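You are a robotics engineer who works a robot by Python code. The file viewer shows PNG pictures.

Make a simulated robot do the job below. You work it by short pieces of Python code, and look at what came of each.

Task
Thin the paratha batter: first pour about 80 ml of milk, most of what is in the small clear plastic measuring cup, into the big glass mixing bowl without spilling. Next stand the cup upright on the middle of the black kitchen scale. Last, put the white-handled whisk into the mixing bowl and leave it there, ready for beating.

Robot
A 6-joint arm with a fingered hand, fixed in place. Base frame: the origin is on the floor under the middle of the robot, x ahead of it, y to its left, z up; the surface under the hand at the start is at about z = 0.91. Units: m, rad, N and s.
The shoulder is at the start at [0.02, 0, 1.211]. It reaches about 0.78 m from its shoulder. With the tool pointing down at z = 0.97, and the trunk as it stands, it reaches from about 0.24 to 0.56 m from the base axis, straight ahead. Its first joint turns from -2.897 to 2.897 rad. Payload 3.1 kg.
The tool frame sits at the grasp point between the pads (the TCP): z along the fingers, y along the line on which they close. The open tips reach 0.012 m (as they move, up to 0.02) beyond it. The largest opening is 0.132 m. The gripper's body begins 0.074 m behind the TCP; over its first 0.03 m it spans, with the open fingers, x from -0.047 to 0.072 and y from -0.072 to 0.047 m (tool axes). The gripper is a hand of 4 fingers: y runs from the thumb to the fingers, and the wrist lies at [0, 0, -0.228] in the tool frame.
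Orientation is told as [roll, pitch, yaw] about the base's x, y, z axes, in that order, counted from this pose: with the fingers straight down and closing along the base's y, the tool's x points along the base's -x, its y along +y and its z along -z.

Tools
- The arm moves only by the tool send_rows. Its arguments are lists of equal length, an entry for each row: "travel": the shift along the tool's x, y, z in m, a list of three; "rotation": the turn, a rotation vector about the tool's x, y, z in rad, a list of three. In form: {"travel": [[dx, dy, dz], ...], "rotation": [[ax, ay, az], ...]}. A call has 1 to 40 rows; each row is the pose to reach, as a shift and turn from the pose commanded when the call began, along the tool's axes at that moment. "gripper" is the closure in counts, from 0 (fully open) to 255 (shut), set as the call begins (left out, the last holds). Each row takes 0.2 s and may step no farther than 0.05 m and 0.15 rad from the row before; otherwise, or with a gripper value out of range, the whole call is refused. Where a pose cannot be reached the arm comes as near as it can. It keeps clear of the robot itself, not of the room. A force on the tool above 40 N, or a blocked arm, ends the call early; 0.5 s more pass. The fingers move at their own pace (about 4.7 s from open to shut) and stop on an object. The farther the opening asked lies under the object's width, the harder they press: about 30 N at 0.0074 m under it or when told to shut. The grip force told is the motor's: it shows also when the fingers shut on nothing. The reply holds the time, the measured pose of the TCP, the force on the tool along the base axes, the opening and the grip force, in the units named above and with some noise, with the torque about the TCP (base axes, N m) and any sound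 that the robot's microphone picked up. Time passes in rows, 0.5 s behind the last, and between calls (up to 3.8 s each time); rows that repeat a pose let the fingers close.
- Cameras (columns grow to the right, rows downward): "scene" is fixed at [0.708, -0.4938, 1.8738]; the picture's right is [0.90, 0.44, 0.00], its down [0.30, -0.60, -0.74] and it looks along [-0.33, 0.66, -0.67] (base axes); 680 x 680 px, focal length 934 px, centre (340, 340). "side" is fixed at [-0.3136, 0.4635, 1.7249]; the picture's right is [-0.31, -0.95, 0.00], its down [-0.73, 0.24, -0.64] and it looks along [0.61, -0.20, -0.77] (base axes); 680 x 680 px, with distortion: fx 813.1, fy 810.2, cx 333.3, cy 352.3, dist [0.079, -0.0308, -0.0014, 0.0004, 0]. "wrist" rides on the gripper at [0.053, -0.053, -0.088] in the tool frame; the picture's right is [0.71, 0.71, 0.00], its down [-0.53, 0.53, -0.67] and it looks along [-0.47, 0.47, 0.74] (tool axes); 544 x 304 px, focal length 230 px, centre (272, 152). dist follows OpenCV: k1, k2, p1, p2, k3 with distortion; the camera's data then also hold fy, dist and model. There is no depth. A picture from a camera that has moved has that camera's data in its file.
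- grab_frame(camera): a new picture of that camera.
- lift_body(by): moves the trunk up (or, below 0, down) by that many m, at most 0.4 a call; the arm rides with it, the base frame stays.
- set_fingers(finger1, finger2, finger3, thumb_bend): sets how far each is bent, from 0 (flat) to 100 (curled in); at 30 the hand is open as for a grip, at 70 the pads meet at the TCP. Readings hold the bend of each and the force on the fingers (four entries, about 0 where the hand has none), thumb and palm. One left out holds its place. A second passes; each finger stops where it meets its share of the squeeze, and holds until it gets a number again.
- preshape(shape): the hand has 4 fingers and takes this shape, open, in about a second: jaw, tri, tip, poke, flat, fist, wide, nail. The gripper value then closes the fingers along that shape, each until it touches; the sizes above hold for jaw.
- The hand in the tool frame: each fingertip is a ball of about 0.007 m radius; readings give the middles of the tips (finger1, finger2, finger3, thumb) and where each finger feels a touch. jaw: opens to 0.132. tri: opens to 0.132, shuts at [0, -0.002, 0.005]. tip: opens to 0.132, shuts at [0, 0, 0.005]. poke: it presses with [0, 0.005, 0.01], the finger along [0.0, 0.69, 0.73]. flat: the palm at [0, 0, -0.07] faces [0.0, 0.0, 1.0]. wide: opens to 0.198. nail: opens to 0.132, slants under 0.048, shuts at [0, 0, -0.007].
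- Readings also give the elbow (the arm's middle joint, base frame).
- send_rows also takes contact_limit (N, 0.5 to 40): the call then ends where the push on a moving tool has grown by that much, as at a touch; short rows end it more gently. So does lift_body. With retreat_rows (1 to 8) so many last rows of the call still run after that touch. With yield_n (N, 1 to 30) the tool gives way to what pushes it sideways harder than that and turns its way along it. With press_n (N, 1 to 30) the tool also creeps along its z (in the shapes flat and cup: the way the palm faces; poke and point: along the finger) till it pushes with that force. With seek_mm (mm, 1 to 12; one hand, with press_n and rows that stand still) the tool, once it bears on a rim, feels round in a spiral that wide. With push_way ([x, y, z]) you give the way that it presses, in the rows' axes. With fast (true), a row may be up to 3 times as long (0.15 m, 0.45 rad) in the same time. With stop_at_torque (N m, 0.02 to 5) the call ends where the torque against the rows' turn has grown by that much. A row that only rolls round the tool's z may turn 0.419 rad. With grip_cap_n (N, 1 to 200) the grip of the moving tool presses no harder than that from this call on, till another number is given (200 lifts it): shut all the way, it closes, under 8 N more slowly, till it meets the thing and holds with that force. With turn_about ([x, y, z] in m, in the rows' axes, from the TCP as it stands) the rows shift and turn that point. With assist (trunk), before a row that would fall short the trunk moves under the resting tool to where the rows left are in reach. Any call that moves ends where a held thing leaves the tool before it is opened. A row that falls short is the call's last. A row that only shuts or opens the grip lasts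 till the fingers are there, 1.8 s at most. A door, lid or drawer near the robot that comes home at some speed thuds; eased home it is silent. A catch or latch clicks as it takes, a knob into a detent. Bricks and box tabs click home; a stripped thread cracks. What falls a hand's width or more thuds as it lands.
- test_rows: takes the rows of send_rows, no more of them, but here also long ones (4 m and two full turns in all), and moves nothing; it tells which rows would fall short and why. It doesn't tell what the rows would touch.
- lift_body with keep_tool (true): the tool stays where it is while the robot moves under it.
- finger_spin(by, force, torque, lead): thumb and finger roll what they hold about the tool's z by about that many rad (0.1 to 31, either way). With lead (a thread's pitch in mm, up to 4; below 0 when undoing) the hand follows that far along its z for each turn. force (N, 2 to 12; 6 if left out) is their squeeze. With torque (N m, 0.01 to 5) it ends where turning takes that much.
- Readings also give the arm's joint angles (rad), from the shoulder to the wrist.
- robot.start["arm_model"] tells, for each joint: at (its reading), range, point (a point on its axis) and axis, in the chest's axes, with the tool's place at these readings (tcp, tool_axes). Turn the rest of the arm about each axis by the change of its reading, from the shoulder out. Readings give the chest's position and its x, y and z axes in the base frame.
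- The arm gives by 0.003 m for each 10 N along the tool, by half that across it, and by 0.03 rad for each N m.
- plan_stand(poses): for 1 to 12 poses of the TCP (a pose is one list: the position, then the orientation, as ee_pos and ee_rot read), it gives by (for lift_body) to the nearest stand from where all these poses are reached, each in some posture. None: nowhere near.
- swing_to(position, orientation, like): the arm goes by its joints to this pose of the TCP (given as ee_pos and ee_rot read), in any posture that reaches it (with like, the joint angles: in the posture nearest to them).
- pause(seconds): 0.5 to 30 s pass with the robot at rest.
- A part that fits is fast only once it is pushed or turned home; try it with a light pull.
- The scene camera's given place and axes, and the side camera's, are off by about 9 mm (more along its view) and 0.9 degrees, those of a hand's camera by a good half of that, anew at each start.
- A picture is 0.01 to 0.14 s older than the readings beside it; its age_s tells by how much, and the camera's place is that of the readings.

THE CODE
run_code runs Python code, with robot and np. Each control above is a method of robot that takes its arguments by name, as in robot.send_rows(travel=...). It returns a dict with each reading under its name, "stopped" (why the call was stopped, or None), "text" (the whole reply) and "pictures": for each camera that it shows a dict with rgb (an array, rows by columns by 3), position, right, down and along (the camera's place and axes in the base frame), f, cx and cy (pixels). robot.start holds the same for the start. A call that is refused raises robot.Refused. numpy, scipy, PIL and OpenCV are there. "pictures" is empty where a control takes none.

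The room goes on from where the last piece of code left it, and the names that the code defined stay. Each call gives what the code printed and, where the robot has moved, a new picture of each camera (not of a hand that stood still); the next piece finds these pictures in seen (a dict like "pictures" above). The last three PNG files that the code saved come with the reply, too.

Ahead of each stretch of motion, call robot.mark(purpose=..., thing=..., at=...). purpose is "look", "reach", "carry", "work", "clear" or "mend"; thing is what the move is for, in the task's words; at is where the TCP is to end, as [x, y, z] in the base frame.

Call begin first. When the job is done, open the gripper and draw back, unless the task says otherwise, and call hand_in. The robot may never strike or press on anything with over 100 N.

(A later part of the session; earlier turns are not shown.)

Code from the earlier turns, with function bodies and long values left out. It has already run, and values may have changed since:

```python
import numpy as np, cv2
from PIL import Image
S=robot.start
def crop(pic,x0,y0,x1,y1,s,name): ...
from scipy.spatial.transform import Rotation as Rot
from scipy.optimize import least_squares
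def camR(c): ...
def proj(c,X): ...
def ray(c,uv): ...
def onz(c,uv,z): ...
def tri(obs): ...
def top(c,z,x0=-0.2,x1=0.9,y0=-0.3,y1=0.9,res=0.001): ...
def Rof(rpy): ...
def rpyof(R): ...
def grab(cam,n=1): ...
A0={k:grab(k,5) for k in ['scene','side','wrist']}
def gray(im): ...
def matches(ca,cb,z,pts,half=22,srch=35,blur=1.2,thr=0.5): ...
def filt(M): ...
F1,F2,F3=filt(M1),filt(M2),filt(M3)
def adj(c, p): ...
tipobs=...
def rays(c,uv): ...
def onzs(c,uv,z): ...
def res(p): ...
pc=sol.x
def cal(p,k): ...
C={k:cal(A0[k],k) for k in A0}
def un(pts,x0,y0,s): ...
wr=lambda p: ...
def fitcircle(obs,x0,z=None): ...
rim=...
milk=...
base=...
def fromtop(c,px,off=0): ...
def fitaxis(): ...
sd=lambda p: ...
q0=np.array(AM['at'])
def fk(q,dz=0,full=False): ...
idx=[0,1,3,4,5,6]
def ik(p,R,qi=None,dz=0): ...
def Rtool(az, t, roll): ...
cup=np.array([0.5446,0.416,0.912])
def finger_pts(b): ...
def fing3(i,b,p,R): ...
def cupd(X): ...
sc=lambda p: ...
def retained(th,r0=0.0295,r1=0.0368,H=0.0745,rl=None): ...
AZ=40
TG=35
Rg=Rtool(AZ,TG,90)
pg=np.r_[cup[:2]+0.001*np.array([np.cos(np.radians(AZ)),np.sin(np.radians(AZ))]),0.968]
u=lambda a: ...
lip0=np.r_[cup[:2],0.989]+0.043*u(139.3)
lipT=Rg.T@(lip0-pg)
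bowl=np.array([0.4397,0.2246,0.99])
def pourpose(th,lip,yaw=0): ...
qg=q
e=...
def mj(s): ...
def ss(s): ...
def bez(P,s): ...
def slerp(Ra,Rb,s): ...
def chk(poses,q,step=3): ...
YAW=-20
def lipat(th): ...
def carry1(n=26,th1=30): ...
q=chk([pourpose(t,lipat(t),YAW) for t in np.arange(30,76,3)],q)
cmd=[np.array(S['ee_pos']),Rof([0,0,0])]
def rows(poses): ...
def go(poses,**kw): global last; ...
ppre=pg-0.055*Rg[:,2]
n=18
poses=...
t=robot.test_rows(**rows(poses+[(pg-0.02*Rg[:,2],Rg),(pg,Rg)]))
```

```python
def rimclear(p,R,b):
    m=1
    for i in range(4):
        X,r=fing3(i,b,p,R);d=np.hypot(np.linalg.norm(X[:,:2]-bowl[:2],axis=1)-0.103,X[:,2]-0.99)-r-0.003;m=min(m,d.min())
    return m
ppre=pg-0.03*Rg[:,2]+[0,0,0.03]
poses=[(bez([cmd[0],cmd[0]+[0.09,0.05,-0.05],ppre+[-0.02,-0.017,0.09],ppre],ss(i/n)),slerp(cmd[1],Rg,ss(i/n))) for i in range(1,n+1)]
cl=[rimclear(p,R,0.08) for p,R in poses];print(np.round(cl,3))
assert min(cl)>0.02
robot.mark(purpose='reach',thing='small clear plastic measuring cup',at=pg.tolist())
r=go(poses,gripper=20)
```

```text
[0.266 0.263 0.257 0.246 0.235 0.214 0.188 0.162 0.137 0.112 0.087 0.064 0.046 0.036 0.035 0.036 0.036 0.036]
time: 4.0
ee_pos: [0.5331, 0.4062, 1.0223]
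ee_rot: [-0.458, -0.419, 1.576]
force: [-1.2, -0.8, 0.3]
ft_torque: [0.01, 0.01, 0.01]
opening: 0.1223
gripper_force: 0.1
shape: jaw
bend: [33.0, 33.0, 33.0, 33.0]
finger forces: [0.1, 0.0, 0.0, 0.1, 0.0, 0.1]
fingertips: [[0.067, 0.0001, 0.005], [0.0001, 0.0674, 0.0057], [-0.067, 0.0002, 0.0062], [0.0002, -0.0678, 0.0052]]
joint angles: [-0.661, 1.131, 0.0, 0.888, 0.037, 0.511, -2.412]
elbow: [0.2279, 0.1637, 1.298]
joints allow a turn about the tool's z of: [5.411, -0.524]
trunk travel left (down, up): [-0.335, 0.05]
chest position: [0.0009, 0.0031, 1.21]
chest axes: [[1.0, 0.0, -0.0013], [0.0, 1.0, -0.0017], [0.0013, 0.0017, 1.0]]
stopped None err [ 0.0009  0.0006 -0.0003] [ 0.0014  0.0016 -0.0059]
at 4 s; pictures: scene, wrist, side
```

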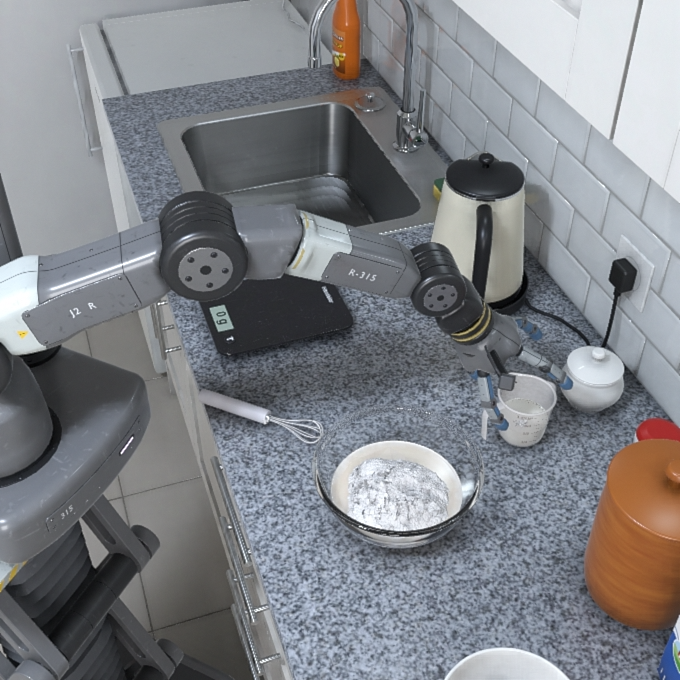

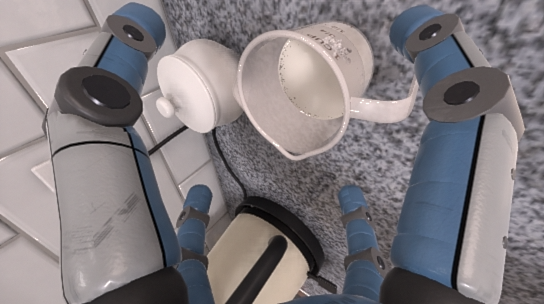

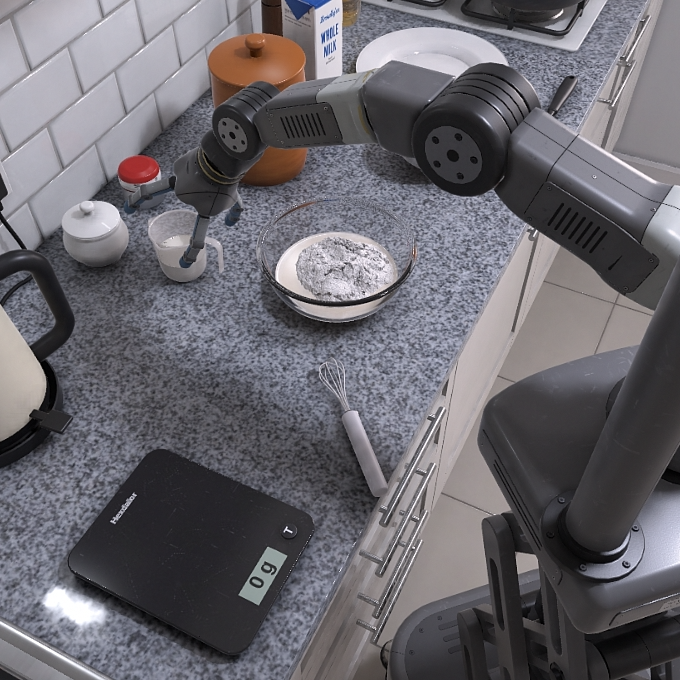

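```python
A1={k:grab(k,4) for k in ['scene','side','wrist']}; r1=last
C1={k:cal(A1[k],k) for k in A1}
def circ(c,r,n=72,R=np.eye(3)):
    a=np.linspace(0,2*np.pi,n,endpoint=False);return np.array(c)+np.c_[r*np.cos(a),r*np.sin(a),0*a]@R.T
def over(c,sets,x0,y0,x1,y1,s,name):
    im=np.array(Image.fromarray(c['rgb']).crop((x0,y0,x1,y1)).resize((int((x1-x0)*s),int((y1-y0)*s)),Image.BICUBIC))
    cols=[(255,0,0),(0,200,0),(0,0,255),(255,200,0),(255,0,255),(0,255,255)]
    for k,X in enumerate(sets):
        for uv in (proj(c,X)-[x0,y0])*s:
            if np.abs(uv).max()<1e4: cv2.circle(im,(int(uv[0]),int(uv[1])),2,cols[k%6],-1)
    Image.fromarray(im).save(name)
def tipsof(r): return np.array(r['ee_pos'])+np.array(r['fingertips'])@Rof(r['ee_rot']).T
sets=[circ(f[0][:3],f[0][3]) for f in (rim,milk,base)]+[tipsof(r1)]
over(C1['wrist'],sets,220,5,430,175,5,'a.png')
over(C1['scene'],sets[3:],460,310,600,450,6,'b.png')
over(C1['side'],sets[3:],110,160,260,300,6,'c.png')
```

```text
at 4 s; pictures: a.png, b.png, c.png
```

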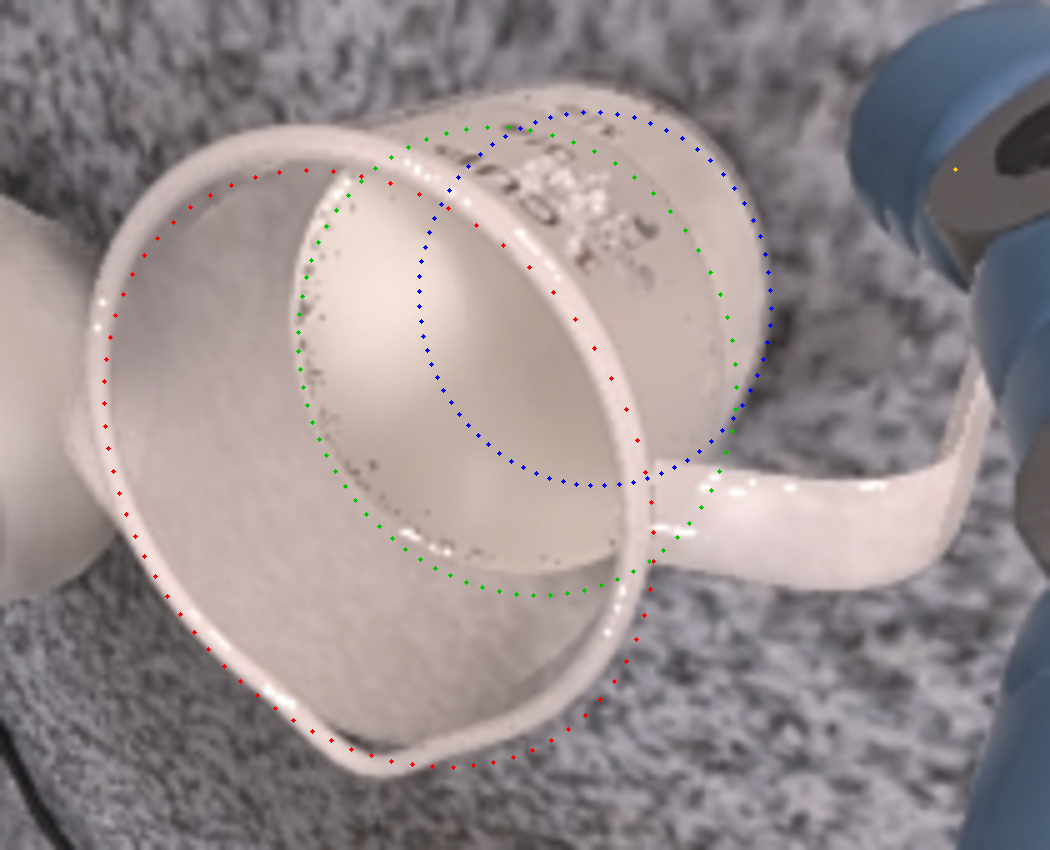

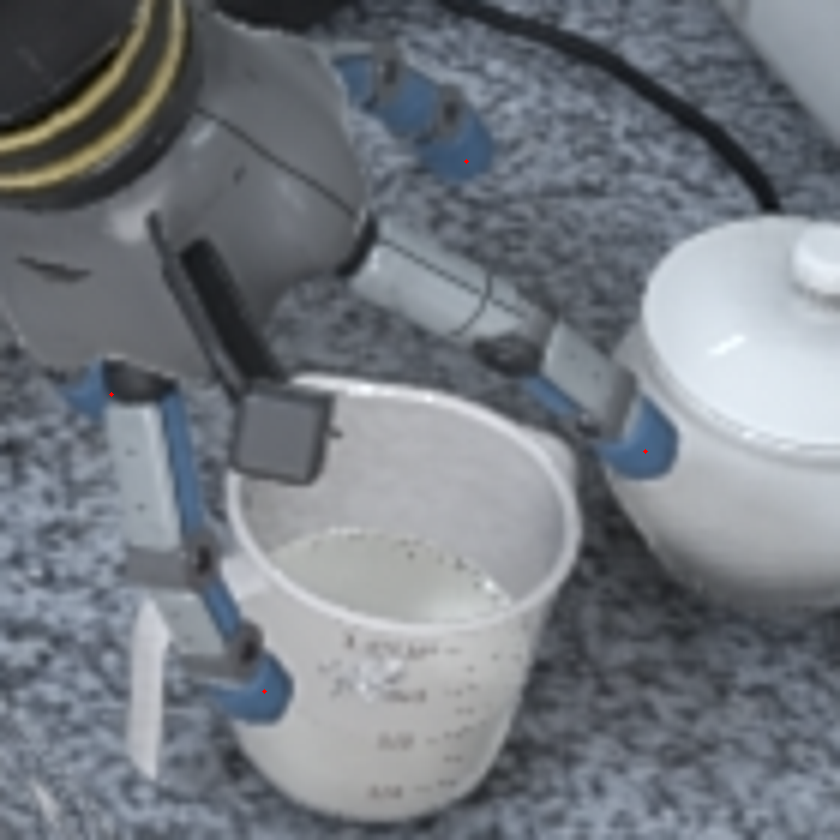

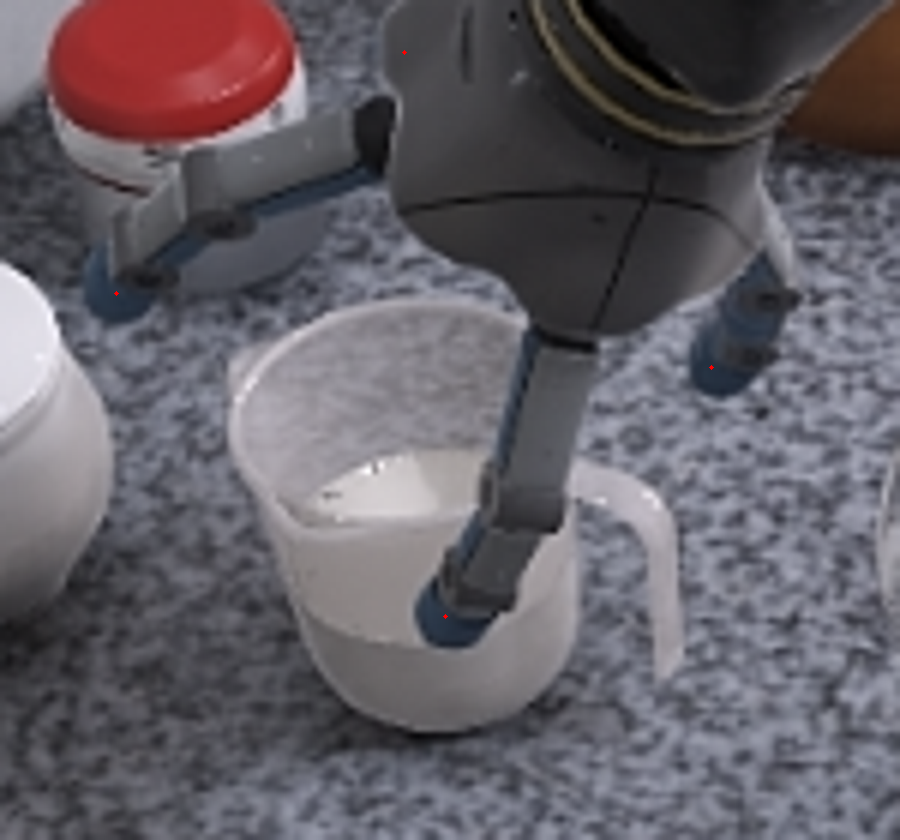

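```python
pts=[(x,y) for x in np.arange(0.3,0.8,0.015) for y in np.arange(0.25,0.7,0.015) if 0.44<x+y<1.2]
M4=matches(C['scene'],C1['wrist'],0.912,pts,half=15,srch=10,blur=1.3,thr=0.75)
M5=matches(C['side'],C1['wrist'],0.912,pts,half=15,srch=10,blur=1.3,thr=0.75)
F4,F5=filt(M4),filt(M5);print(len(F4),len(F5));print(F4[::5,:5])
tipobs['scene']=tipobs['scene'][:1]+[(tipsof(r1)[[0,2,3]],un([(257,686),(458,150),(641,444)],460,310,6))]
tipobs['side']=tipobs['side'][:1]+[(tipsof(r1)[[0,1,2]],un([(720,366),(446,617),(115,293)],110,160,6))]
sc=lambda p:un(p,460,350,8); sd=lambda p:un(p,130,185,8); wr=lambda p:un(p,190,100,8); w1=lambda p:un(p,220,5,5)
rimobs=[('scene',sc([(325,400),(380,460),(450,497),(560,515),(660,505),(735,460),(767,385),(745,310),(690,255),(620,222)])),
 ('side',sd([(155,360),(180,300),(240,245),(320,212),(410,203),(500,222),(570,275),(600,340),(580,410),(530,460),(460,487)])),
 ('w1',w1([(97,340),(115,260),(170,185),(240,148),(310,141),(390,160),(470,208),(540,275),(600,365),(632,460),(636,540),(620,620),(580,677),(105,450),(135,535),(180,610)]))]
milkobs=[('scene',sc([(380,405),(470,383),(560,395),(640,440),(680,485),(340,590),(400,635),(490,665),(650,640)])),
 ('side',sd([(260,460),(330,418),(430,400),(530,415),(240,605),(300,645),(390,660),(480,648),(560,605),(595,550)])),
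 ('w1',w1([(335,178),(303,235),(292,310),(308,400),(350,478),(410,537),(480,568),(550,572),(615,553)]))]
def res2(p):
    Cc={'scene':adj(A0['scene'],p[:6]),'side':adj(A0['side'],p[6:12]),'wrist':adj(adj(A0['wrist'],p[12:18]),p[27:33]),'w1':adj(adj(A1['wrist'],p[12:18]),p[33:39])}; z=p[18]
    r=[]
    for F,a,b in ((F1,'scene','side'),(F2,'side','wrist'),(F3,'scene','wrist'),(F4,'scene','w1'),(F5,'side','w1')):
        r.append(((onzs(Cc[a],F[:,5:7],z)-onzs(Cc[b],F[:,7:9],z))[:,:2]/0.0005).ravel())
    for obs,c in ((rimobs,p[19:23]),(milkobs,p[23:27])):
        for k,uv in obs: r.append((np.linalg.norm(onzs(Cc[k],uv,c[2])[:,:2]-c[:2],axis=1)-c[3])/(0.0003 if k=='w1' else 0.0007))
    for k in tipobs:
        for X,uv in tipobs[k]: r.append(((proj(Cc[k],X)-uv)/0.8).ravel())
    sg=np.array([.006,.006,.01,.01,.01,.01]);s2=np.array([.0004]*3+[.002]*3)
    r+= [p[:6]/sg,p[6:12]/sg,p[12:18]/(sg*0.6),[(z-0.91)/0.004],p[27:33]/s2,p[33:39]/s2]
    return np.concatenate(r)
sol=least_squares(res2,np.r_[pc[:19],rim[0],milk[0],np.zeros(12)],loss='soft_l1',x_scale=0.001); pc=sol.x
print(pc[:18].reshape(3,6),pc[18],'rim',pc[19:23],'milk',pc[23:27],pc[27:]); rr=res2(pc);print(rr[:-59].std(),rr[-59:])
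C={k:cal(A0[k],k) for k in A0};C1={k:cal(A1[k],k) for k in A1};C1['wrist']=adj(C1['wrist'],pc[33:39])
sets=[circ(pc[19:22],pc[22]),circ(pc[23:26],pc[26]),circ([*pc[19:21],pc[18]+0.004],0.0305),tipsof(r1)]
over(C1['wrist'],sets,170,5,430,235,4,'a.png')
```

```text
130 83
[[ 0.315   0.61    0.004  -0.0013  0.8576]
 [ 0.345   0.58    0.0039 -0.0012  0.9227]
 [ 0.36    0.565   0.0041 -0.0011  0.897 ]
 [ 0.375   0.565   0.004  -0.0013  0.9485]
 [ 0.39    0.475   0.0036 -0.0009  0.9012]
 [ 0.39    0.61    0.0038 -0.0007  0.9702]
 [ 0.405   0.55    0.0037 -0.0013  0.9682]
 [ 0.42    0.445   0.0035 -0.0008  0.8962]
 [ 0.42    0.565   0.0036 -0.0014  0.9456]
 [ 0.435   0.445   0.0034 -0.0007  0.9404]
 [ 0.435   0.52    0.0035 -0.0013  0.8861]
 [ 0.435   0.595   0.0037 -0.0016  0.9466]
 [ 0.45    0.445   0.0034 -0.0008  0.9751]
 [ 0.45    0.52    0.0035 -0.001   0.9445]
 [ 0.45    0.595   0.0036 -0.0016  0.9424]
 [ 0.465   0.43    0.0032 -0.0007  0.9661]
 [ 0.465   0.505   0.0032 -0.0011  0.8681]
 [ 0.465   0.58    0.0036 -0.0016  0.9557]
 [ 0.465   0.655   0.0033 -0.0018  0.8936]
 [ 0.48    0.61    0.0035 -0.0017  0.9633]
 [ 0.495   0.565   0.0032 -0.0014  0.9261]
 [ 0.495   0.64    0.0034 -0.0019  0.9624]
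 [ 0.51    0.595   0.0033 -0.0018  0.9769]
 [ 0.525   0.505   0.0031 -0.0013  0.7804]
 [ 0.525   0.64    0.0032 -0.0021  0.9702]
 [ 0.54    0.625   0.0031 -0.0021  0.9795]]
[[-0.0002 -0.0005  0.0031 -0.0103 -0.0061 -0.0063]
 [-0.0093  0.004  -0.0032 -0.0017  0.0034 -0.0029]
 [-0.0023  0.0012  0.005   0.0026 -0.0005  0.0006]] 0.9104558507010969 rim [0.5468 0.4166 0.987  0.0379] milk [0.5469 0.4158 0.9466 0.0334] [-0.0004 -0.0003 -0.0001  0.0006  0.0003 -0.0011  0.0003  0.0003  0.0001 -0.0003 -0.0003  0.0012]
0.35778980034174274 [-0.4398  0.0192  0.2489 -0.2452 -0.7896 -0.2792 -0.0647 -0.0985  0.161  -0.425   0.1084  1.4105 -0.8393 -0.0003  1.0478 -0.4701  1.3061 -0.1226
  0.3166  0.1992 -1.1689  1.3007 -1.6618  0.4434  0.2605 -0.1005  0.8769  0.3185 -0.0281 -0.0861  0.315  -1.0271 -0.607  -0.628  -1.5528  0.668
 -0.3192 -0.1676  0.3351 -0.2907 -0.63    0.3403  0.8283  0.4338 -0.0799  0.0951  0.114  -0.8818 -0.7901 -0.2303  0.3056  0.1393 -0.5337  0.7541
  0.8682  0.2771 -0.1615 -0.1669  0.5811]
at 4 s; pictures: a.png
```

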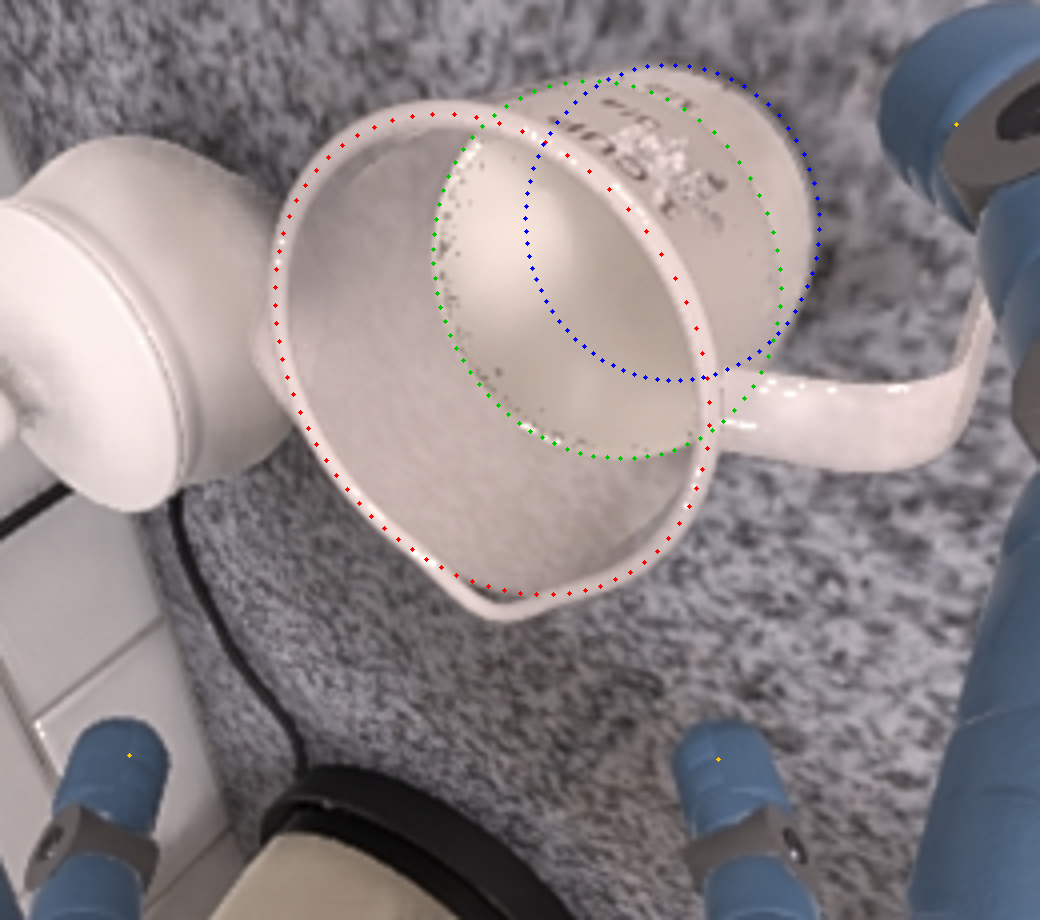

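```python
ZT=pc[18]; cup=np.array([0.5468,0.4163,ZT])
pg=np.array([0.5470,0.4165,0.9655])
n=7
poses=[(bez([cmd[0],pg-0.015*Rg[:,2],pg],ss(i/n)),Rg) for i in range(1,n+1)]
robot.mark(purpose='reach',thing='small clear plastic measuring cup',at=pg.tolist())
r=go(poses,gripper=45)
if not r['stopped'] and max(r['finger forces'])<1:
    r=go([(pg,Rg)]*2,gripper=255,grip_cap_n=12)
```

```text
time: 6.3
ee_pos: [0.5469, 0.4156, 0.9663]
ee_rot: [-0.459, -0.417, 1.584]
force: [0.0, -0.7, 0.4]
ft_torque: [0.04, 0.0, 0.0]
opening: 0.1082
gripper_force: 0.0
shape: jaw
bend: [37.0, 37.0, 37.0, 38.0]
finger forces: [0.1, 0.0, 0.0, 0.1, 0.0, 0.1]
fingertips: [[0.0597, -0.0003, 0.0063], [-0.0005, 0.0599, 0.0066], [-0.06, 0.001, 0.006], [0.0003, -0.0609, 0.0054]]
joint angles: [-0.658, 1.381, 0.0, 0.593, 0.047, 0.559, -2.429]
elbow: [0.2372, 0.1685, 1.2303]
joints allow a turn about the tool's z of: [5.411, -0.524]
trunk travel left (down, up): [-0.335, 0.05]
chest position: [0.0009, 0.0031, 1.2101]
chest axes: [[1.0, 0.0, -0.0014], [0.0, 1.0, -0.0017], [0.0014, 0.0017, 1.0]]
stopped None err [-0.0001 -0.0009  0.0008] [-0.0006  0.0007  0.0017]
time: 8.9
ee_pos: [0.5469, 0.4156, 0.9661]
ee_rot: [-0.457, -0.418, 1.586]
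force: [-1.2, 0.3, -0.5]
mean force: [-0.07, 0.03, -0.17]
ft_torque: [0.03, -0.02, 0.01]
opening: 0.0735
gripper_force: 11.9
shape: jaw
bend: [48.0, 49.0, 50.0, 46.0]
finger forces: [10.3, 9.1, 8.7, 0.1, 7.4, 0.1]
fingertips: [[0.0427, -0.001, 0.005], [-0.0004, 0.0413, 0.0055], [-0.0408, 0.0008, 0.0048], [0.0006, -0.0463, 0.004]]
touch: [[0.039, -0.0001, 0.0056], [0.001, 0.0371, 0.0059], [-0.0369, -0.0005, 0.0028], [-0.0014, -0.044, -0.0071]]
joint angles: [-0.658, 1.381, 0.0, 0.59, 0.047, 0.56, -2.429]
elbow: [0.2372, 0.1685, 1.2303]
joints allow a turn about the tool's z of: [5.411, -0.524]
trunk travel left (down, up): [-0.335, 0.05]
chest position: [0.0011, 0.0032, 1.21]
chest axes: [[1.0, 0.0, -0.0015], [0.0, 1.0, -0.0018], [0.0015, 0.0018, 1.0]]
stopped None err [-0.0001 -0.0009  0.0006] [0.0004 0.0025 0.0045]
at 9 s; pictures: scene, wrist, side
```

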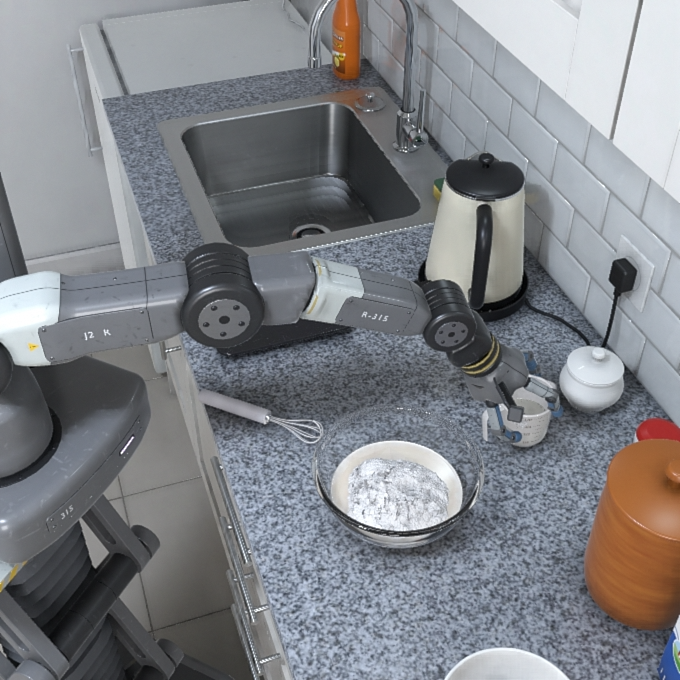

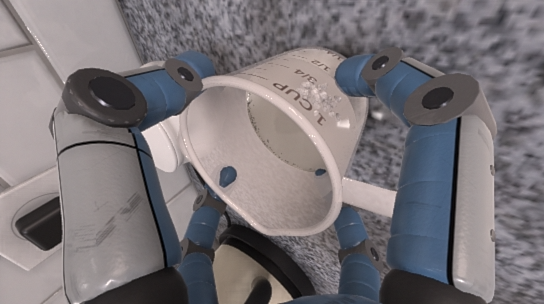

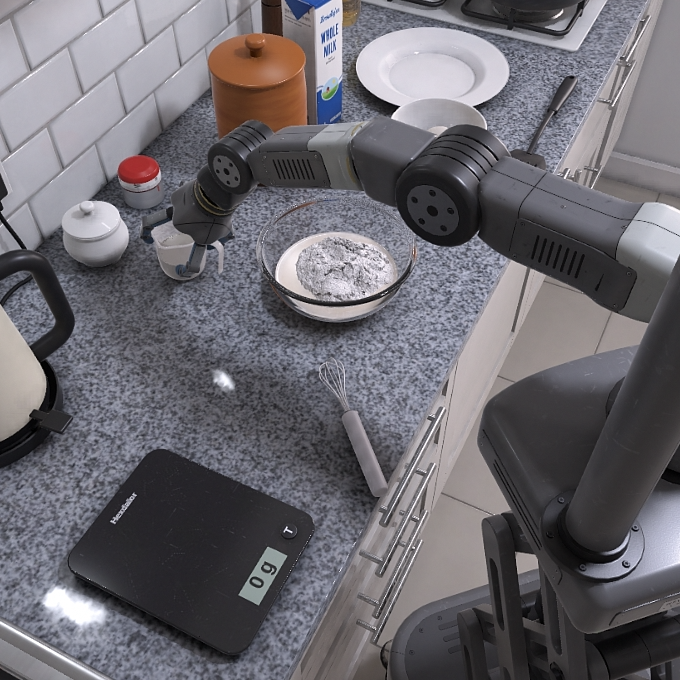

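```python
r2=last;A2={k:grab(k,4) for k in ['scene','side','wrist']};C2={k:cal(A2[k],k) for k in A2}
sets=[circ(pc[19:22],pc[22]),circ(pc[23:26],pc[26]),circ([*pc[19:21],pc[18]+0.004],0.0305),tipsof(r2)]
over(C2['wrist'],sets,160,30,400,260,4,'a.png')
over(C2['scene'],[s[::3] for s in sets[:3]],460,340,580,460,7,'b.png')
T=np.array(r2['ee_pos'])+np.array(r2['touch'])@Rof(r2['ee_rot']).T
for X in (T,tipsof(r2)): print(np.c_[np.linalg.norm(X[:,:2]-cup[:2],axis=1),np.degrees(np.arctan2(X[:,1]-cup[1],X[:,0]-cup[0])),X[:,2]])
```

```text
[[  0.0344 -84.7136   0.9457]
 [  0.0314 167.6673   0.9459]
 [  0.034   87.8808   0.979 ]
 [  0.0378 -14.3126   0.9902]]
[[  0.0382 -84.3362   0.9451]
 [  0.0357 166.1672   0.9451]
 [  0.0385  88.6543   0.9784]
 [  0.0441  -9.6821   0.9812]]
at 9 s; pictures: a.png, b.png
```

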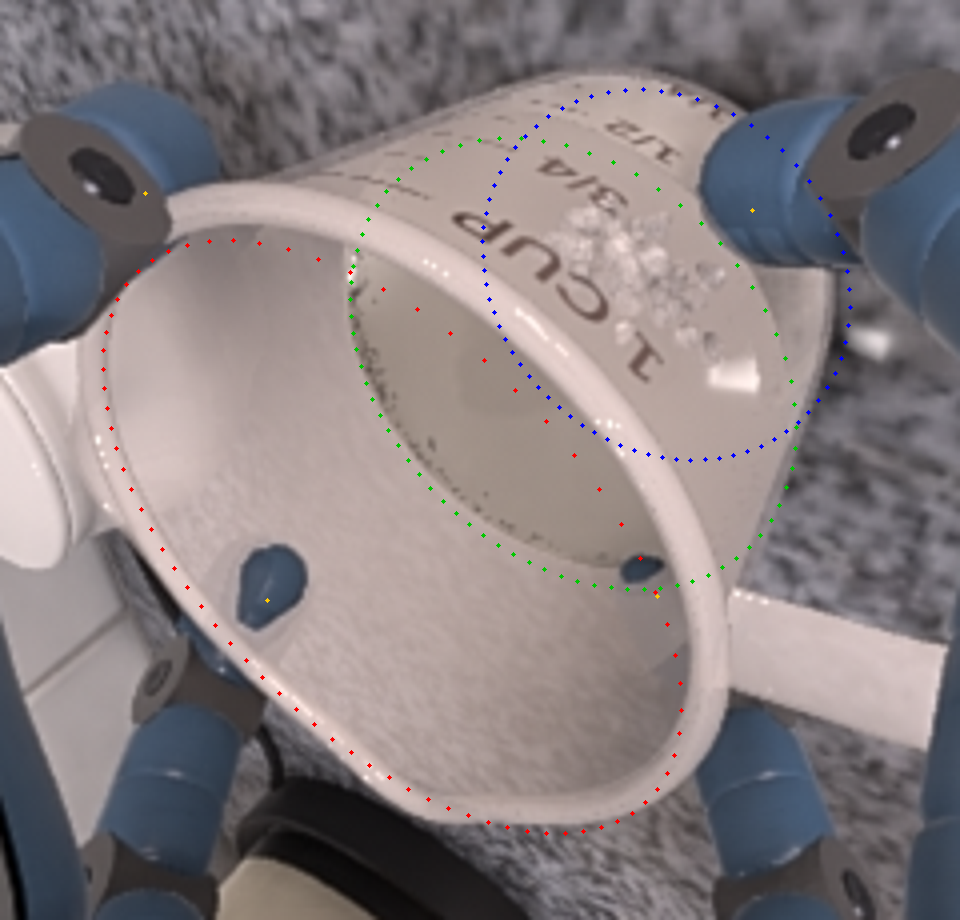

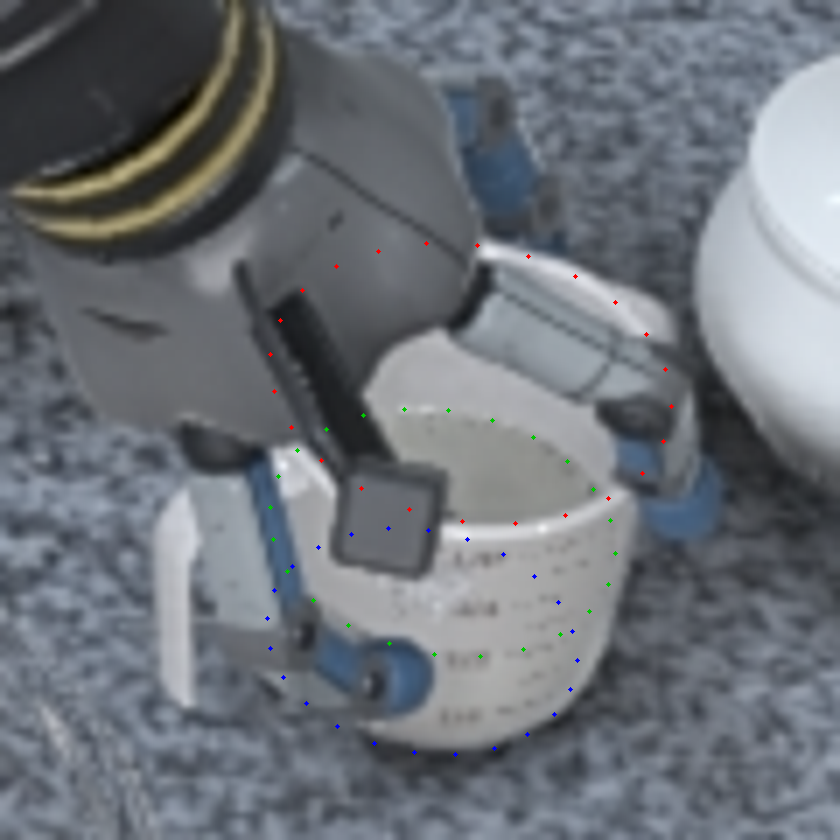

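```python
HR=pc[21]-ZT; RR=pc[22]
def prof(sh):
    r0,k,rc=sh;z=np.r_[np.linspace(0,0.012,25),np.linspace(0.013,0.073,61)]
    r=r0+k*z-np.where(z<rc,rc-np.sqrt(np.clip(rc*rc-(rc-z)**2,0,1)),0);return z,r
def incup(c,uv,o,R):
    return R.T@(c['position']-o),rays(c,np.array(uv,float))@R
def rimres(c,uv,o,R):
    a,d=incup(c,uv,o,R);X=circ([0,0,HR],RR,1440)-a;d=d/np.linalg.norm(d,axis=1)[:,None]
    D=np.linalg.norm(np.cross(d[:,None,:],X[None]),axis=2).min(1)
    Q=a+d*((HR-a[2])/d[:,2])[:,None];return D*np.sign(np.linalg.norm(Q[:,:2],axis=1)-RR)
def silres(c,uv,o,R,sh):
    a,d=incup(c,uv,o,R);z,r=prof(sh)
    t=(z[None]-a[2])/d[:,2:3];return (np.hypot(a[0]+t*d[:,:1],a[1]+t*d[:,1:2])-r).min(1)
s1=w1([(400,121),(460,101),(520,86),(580,83),(640,96),(700,138),(745,205),(768,280),(765,345),(742,410),(708,455)])
sS=sd([(215,540),(235,630),(280,720),(340,762),(420,777),(510,758),(580,700),(608,630),(610,520)])
sC=sc([(305,520),(303,620),(330,690),(400,752),(500,775),(590,755),(660,690),(700,590)])
def f(sh): return np.r_[2*silres(C1['wrist'],s1,cup,np.eye(3),sh),silres(C['side'],sS,cup,np.eye(3),sh),silres(C['scene'],sC,cup,np.eye(3),sh)]
s=least_squares(f,[0.031,0.09,0.005],x_scale=[.001,.01,.001]);SH=s.x;print(SH,s.fun*1000)
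w2=lambda p:un(p,160,30,4)
rim2=w2([(190,208),(250,203),(320,215),(400,252),(480,305),(560,372),(630,452),(685,545),(710,640),(705,715),(665,782),(590,810),(95,380),(108,470),(150,555),(215,640),(290,718)])
sil2=w2([(480,92),(540,73),(600,68),(670,78),(730,102),(836,290),(830,365),(330,165),(400,128),(800,440),(770,520),(745,580)])
def fitcup(c,rimuv,siluv,o0,Ri):
    def f(p):
        R=Ri@Rot.from_rotvec([p[3],p[4],0]).as_matrix();return np.r_[rimres(c,rimuv,o0+p[:3],R),0.6*silres(c,siluv,o0+p[:3],R,SH)]
    s=least_squares(f,np.zeros(5),x_scale=[.001]*3+[.02]*2,diff_step=None);R=Ri@Rot.from_rotvec([s.x[3],s.x[4],0]).as_matrix();print(np.round(s.fun*1000,1));return o0+s.x[:3],R
o2,Rc2=fitcup(C2['wrist'],rim2,sil2,cup,np.eye(3));print(o2,Rc2[:,2],np.degrees(np.arccos(Rc2[2,2])))
def cupsets(o,R): return [circ(o+R[:,2]*HR,RR,R=R),circ(o+R[:,2]*0.005,prof(SH)[1][10],R=R)]
over(C2['wrist'],cupsets(o2,Rc2)+[o2+Rc2@(0.0436*u(139.3)+[0,0,HR+0.0005])],160,30,400,260,4,'a.png')
over(C2['scene'],cupsets(o2,Rc2),460,340,580,460,7,'b.png')
over(C2['side'],cupsets(o2,Rc2),130,180,250,300,7,'c.png')
```

```text
[0.0308 0.0759 0.0121] [-0.2077  0.6396  0.3707 -0.4507 -0.4092 -1.1641 -1.6516 -0.3877  0.3653  1.2534 -0.3275 -1.2611  0.5627  0.325   0.6733  0.8216  0.6268 -0.5387
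 -0.6493  0.7397  0.3131  0.0973  0.2697  0.9495  0.4945 -0.0542 -0.1159  0.685 ]
[-0.1 -0.   0.1 -0.2 -0.4 -0.2  0.   0.2  0.1 -0.1 -0.2 -0.9 -1.2 -0.1  0.2  0.3  1.1  0.7  0.4 -0.1 -0.2  0.  -0.   0.4 -0.   0.5  0.3  0.3  0.1]
[0.551  0.4156 0.9117] [-0.0332 -0.0422  0.9986] 3.0762856148509297
at 9 s; pictures: a.png, b.png, c.png
```

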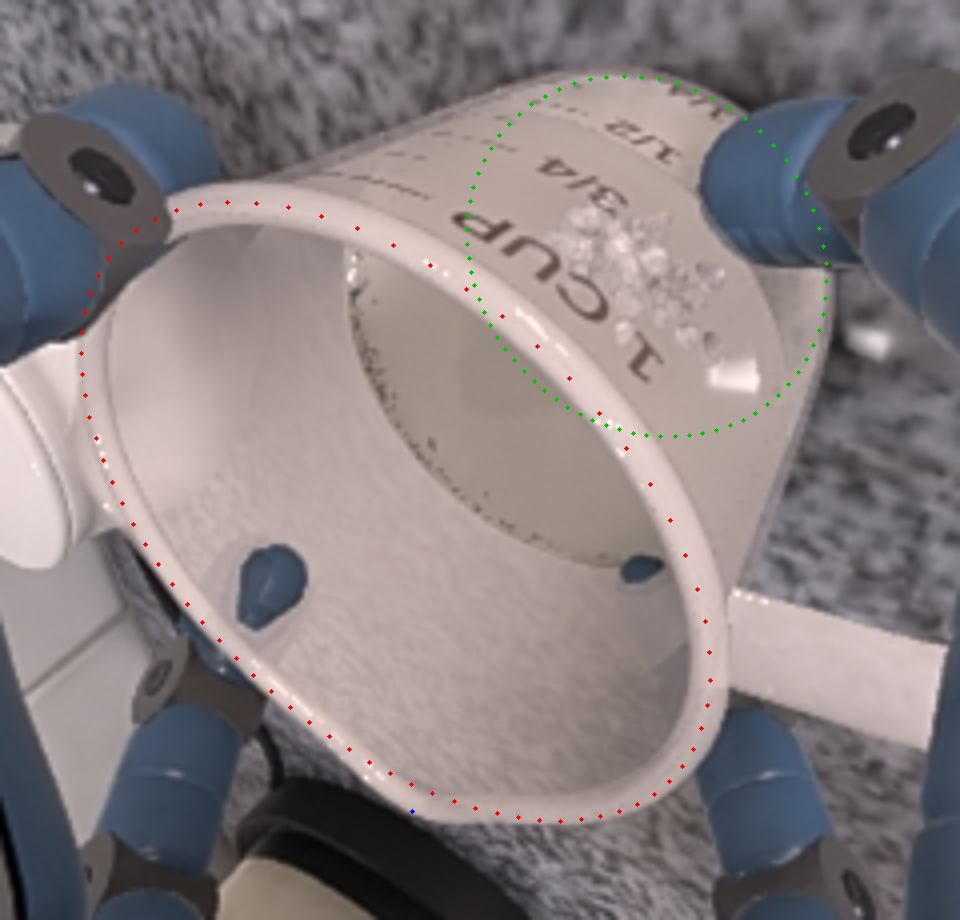

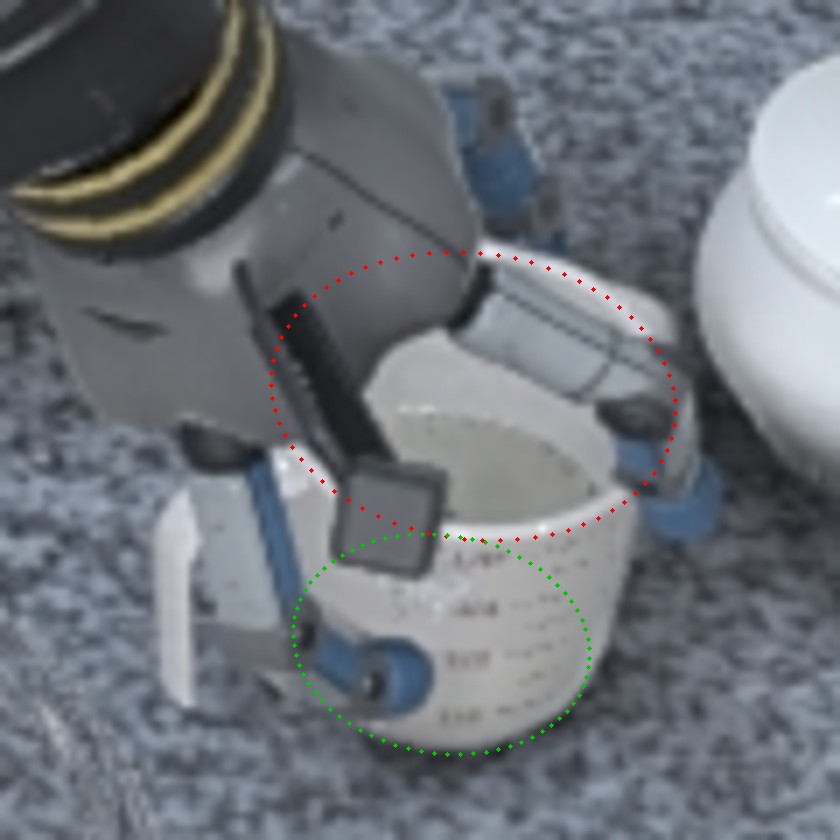

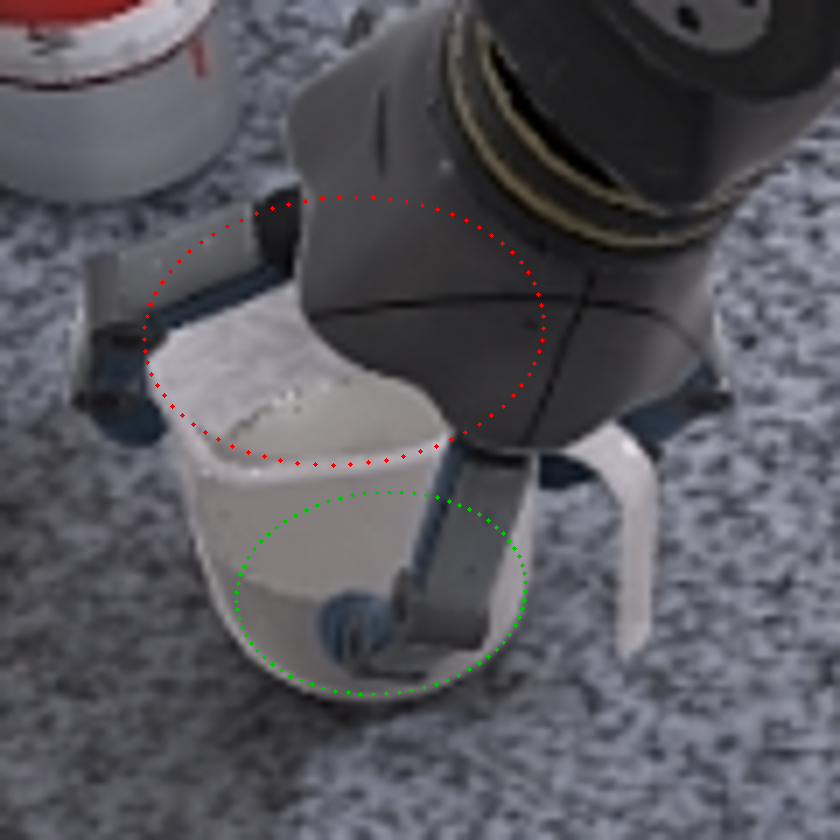

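```python
sc=lambda p:un(p,295,385,5); sd=lambda p:un(p,240,175,5)
brim=fitcircle([(C['scene'],sc([(88,420),(110,530),(180,620),(300,705),(420,748),(520,757),(640,745),(780,692),(880,618),(935,510),(945,420),(900,290),(820,205),(670,132),(525,110)])),
 (C['side'],sd([(82,380),(105,480),(170,560),(280,622),(400,652),(500,657),(620,643),(740,597),(830,525),(880,430),(885,370),(320,132),(430,110),(210,182),(120,260)]))],[.44,.2,1,.1]);print('bowl rim outer',brim)
bat=fitcircle([(C['scene'],sc([(180,530),(210,430),(290,335),(400,290),(500,278),(620,298),(740,370),(810,460),(835,560)])),
 (C['side'],sd([(177,500),(210,415),(290,335),(390,293),(480,283),(600,300),(700,355),(770,440),(790,510)]))],[.44,.2,.95,.08]);print('batter',bat)
bowl=np.r_[brim[0][:2],0.99]
def sethold(r,o,R):
    global oT,RcT
    Rt=Rof(r['ee_rot']);oT=Rt.T@(o-np.array(r['ee_pos']));RcT=Rt.T@R
sethold(r2,o2,Rc2)
SP=139.3
lipC=0.043*u(SP)+[0,0,HR]
def cupR(th,yaw): return Rot.from_euler('z',np.radians(yaw)).as_matrix()@Rot.from_rotvec(np.radians(th)*np.cross([0,0,1],u(SP))).as_matrix()
def toolfor(o,Rc): Rt=Rc@RcT.T; return o-Rt@oT,Rt
def pourpose(th,lip,yaw):
    Rc=cupR(th,yaw);return toolfor(lip-Rc@lipC,Rc)
def lipat(th):
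    lip=bowl-0.02*u(SP+YAW);lip[2]=np.interp(th,[0,30,45,65],[1.10,1.068,1.045,1.022]);return lip
pe,Re=pourpose(30,lipat(30),YAW);poses=[];n=28
for i in range(1,n+1):
    s=ss(i/n)
    p=bez([pg,pg+[0,0,0.14],[0.53,0.38,1.11],pe+[0.01,0.06,0.02],pe],s)
    R=pourpose(30*ss((s-0.4)/0.6),lipat(0),YAW*ss(s/0.8))[1];poses.append((p,slerp(Rg,R,ss(s/0.25))))
def cupclear(p,R):
    o=p+R@oT;Rc=R@RcT;X=np.vstack([circ(o+Rc[:,2]*z,0.031+0.1*z,R=Rc) for z in np.linspace(0,0.077,8)]+[o+Rc@(0.062*u(229.7)+[0,0,0.016])])
    return (np.hypot(np.linalg.norm(X[:,:2]-bowl[:2],axis=1)-0.103,X[:,2]-0.99)-0.003).min()
cl=[min(cupclear(p,R),rimclear(p,R,0.4)) for p,R in poses];print(np.round(cl,3))
print([round(min(cupclear(*pourpose(t,lipat(t),YAW)),rimclear(*pourpose(t,lipat(t),YAW),.4)),3) for t in range(30,80,5)])
q=chk(poses,r2['joint angles'])
t=robot.test_rows(**rows(poses+[pourpose(t,lipat(t),YAW) for t in range(35,80,5)]));print(t['text'])
if min(cl)>0.015 and t['text'].startswith('every'):
    robot.mark(purpose='carry',thing='measuring cup of milk to the glass mixing bowl',at=pe.tolist())
    r3=go(poses)
```

```text
bowl rim outer (array([0.4409, 0.224 , 0.9885, 0.1058]), np.float64(0.0029670296595723927))
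batter (array([0.4404, 0.2241, 0.9445, 0.0823]), np.float64(0.0016372199466446608))
[0.04  0.042 0.045 0.048 0.052 0.051 0.047 0.046 0.047 0.049 0.051 0.051 0.047 0.045 0.044 0.042 0.04  0.04  0.043 0.044 0.043 0.041 0.038 0.034
 0.031 0.029 0.028 0.027]
[np.float64(0.027), np.float64(0.023), np.float64(0.02), np.float64(0.016), np.float64(0.015), np.float64(0.013), np.float64(0.012), np.float64(0.011), np.float64(0.015), np.float64(0.022)]
0 [0.547  0.4165 0.9676] [-0.66  1.42  0.52  0.04  0.59 -2.42] 0.0 0.07
3 [0.5467 0.4158 0.9941] [-0.66  1.35  0.56  0.03  0.63 -2.41] 0.0 0.03
6 [0.5444 0.4101 1.0348] [-0.66  1.26  0.56  0.    0.74 -2.37] 0.0 0.04
9 [0.5376 0.3921 1.0699] [-0.66  1.1   0.75 -0.06  0.74 -2.26] 0.0 0.1
12 [0.5253 0.3559 1.0892] [-0.65  0.9   1.06 -0.16  0.63 -2.11] 0.0 0.11
15 [0.5088 0.3038 1.0928] [-0.66  0.74  1.37 -0.52  0.55 -1.76] 0.0 0.15
18 [0.4924 0.2475 1.0868] [-0.67  0.64  1.63 -0.98  0.56 -1.36] 0.0 0.14
21 [0.4805 0.2018 1.0781] [-0.66  0.59  1.82 -1.31  0.59 -1.09] 0.0 0.09
24 [0.4747 0.1753 1.0713] [-0.63  0.57  1.93 -1.48  0.6  -0.96] 0.0 0.04
27 [0.4732 0.167  1.0687] [-0.62  0.56  1.95 -1.52  0.59 -0.92] 0.0 0.0
max step 0.15975528254929894
every row is in reach
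fingertips at the last pose, as now bent (base frame): [[0.454, 0.142, 1.076], [0.456, 0.16, 1.02], [0.485, 0.208, 1.035], [0.486, 0.193, 1.095]]
time: 15.0
ee_pos: [0.4728, 0.1654, 1.0705]
ee_rot: [-0.804, -0.014, 1.303]
force: [0.2, -0.4, -2.0]
ft_torque: [0.01, 0.0, 0.01]
opening: 0.0738
gripper_force: 12.2
shape: jaw
bend: [48.0, 49.0, 50.0, 46.0]
finger forces: [10.6, 10.3, 9.2, 0.0, 6.7, 0.1]
fingertips: [[0.0427, -0.001, 0.005], [-0.0004, 0.0413, 0.0055], [-0.04, 0.0002, 0.0057], [0.0006, -0.0463, 0.004]]
touch: [[0.0396, -0.0002, 0.0053], [0.0007, 0.038, 0.0061], [-0.0374, -0.0014, 0.0025], [-0.0006, -0.0441, -0.0063]]
joint angles: [-0.614, 0.545, 0.0, 1.967, -1.513, 0.585, -0.932]
elbow: [0.1619, 0.0961, 1.4284]
joints allow a turn about the tool's z of: [3.84, -2.094]
trunk travel left (down, up): [-0.335, 0.05]
chest position: [0.0007, 0.0027, 1.21]
chest axes: [[1.0, 0.0, -0.0011], [0.0, 1.0, -0.0014], [0.0011, 0.0014, 1.0]]
stopped None err [-0.0004 -0.0016  0.0018] [0.001  0.005  0.0027]
at 15 s; pictures: scene, wrist, side
```

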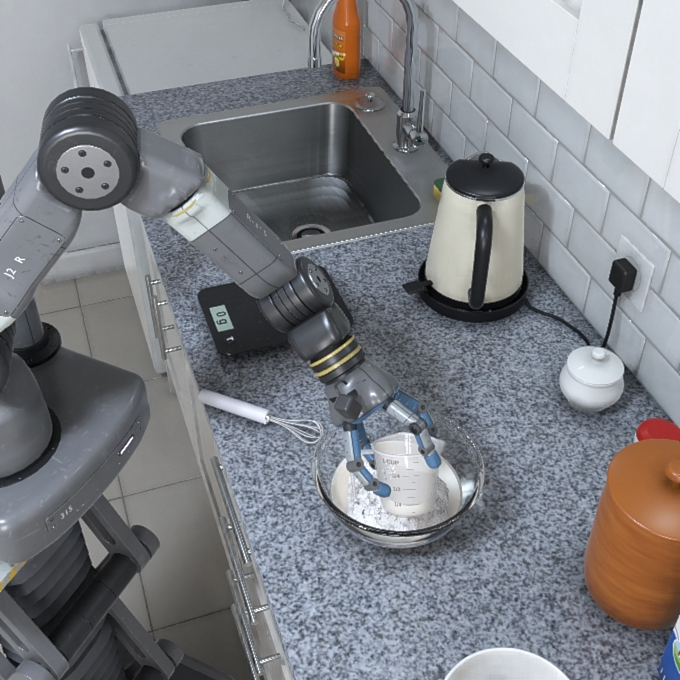

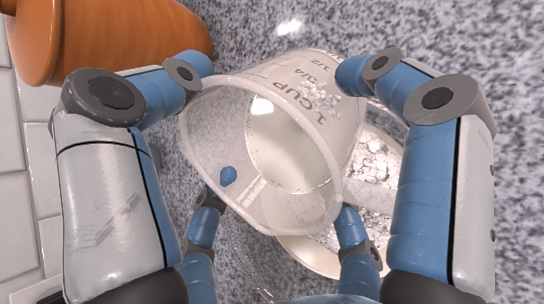

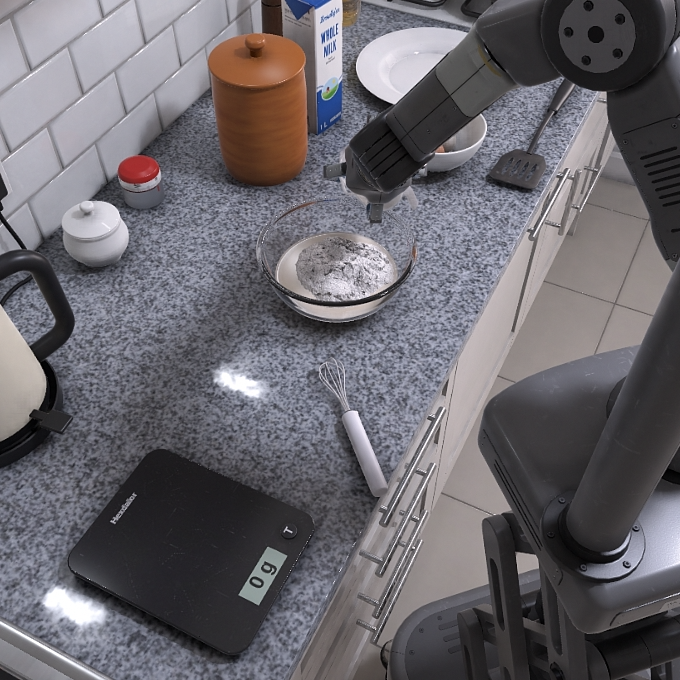

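```python
def snap(n=4):
    A={k:grab(k,n) for k in ['scene','side','wrist']};return {k:cal(A[k],k) for k in A}
C3=snap()
# the cup relative to the wrist camera, as fitted at the grip
oW=camR(C2['wrist'])@(o2-C2['wrist']['position']);RW=camR(C2['wrist'])@Rc2
def cupnow(Cx): c=Cx['wrist'];return c['position']+camR(c).T@oW,camR(c).T@RW
o3,Rc3=cupnow(C3);print(o3,np.degrees(np.arccos(Rc3[2,2])),o3+Rc3@lipC)
over(C3['wrist'],cupsets(o3,Rc3),160,30,400,260,4,'a.png')
over(C3['scene'],cupsets(o3,Rc3),340,405,470,535,8,'b.png')
```

```text
[0.4867 0.1403 1.0244] 29.788171414410083 [0.4498 0.206  1.0695]
at 15 s; pictures: a.png, b.png
```

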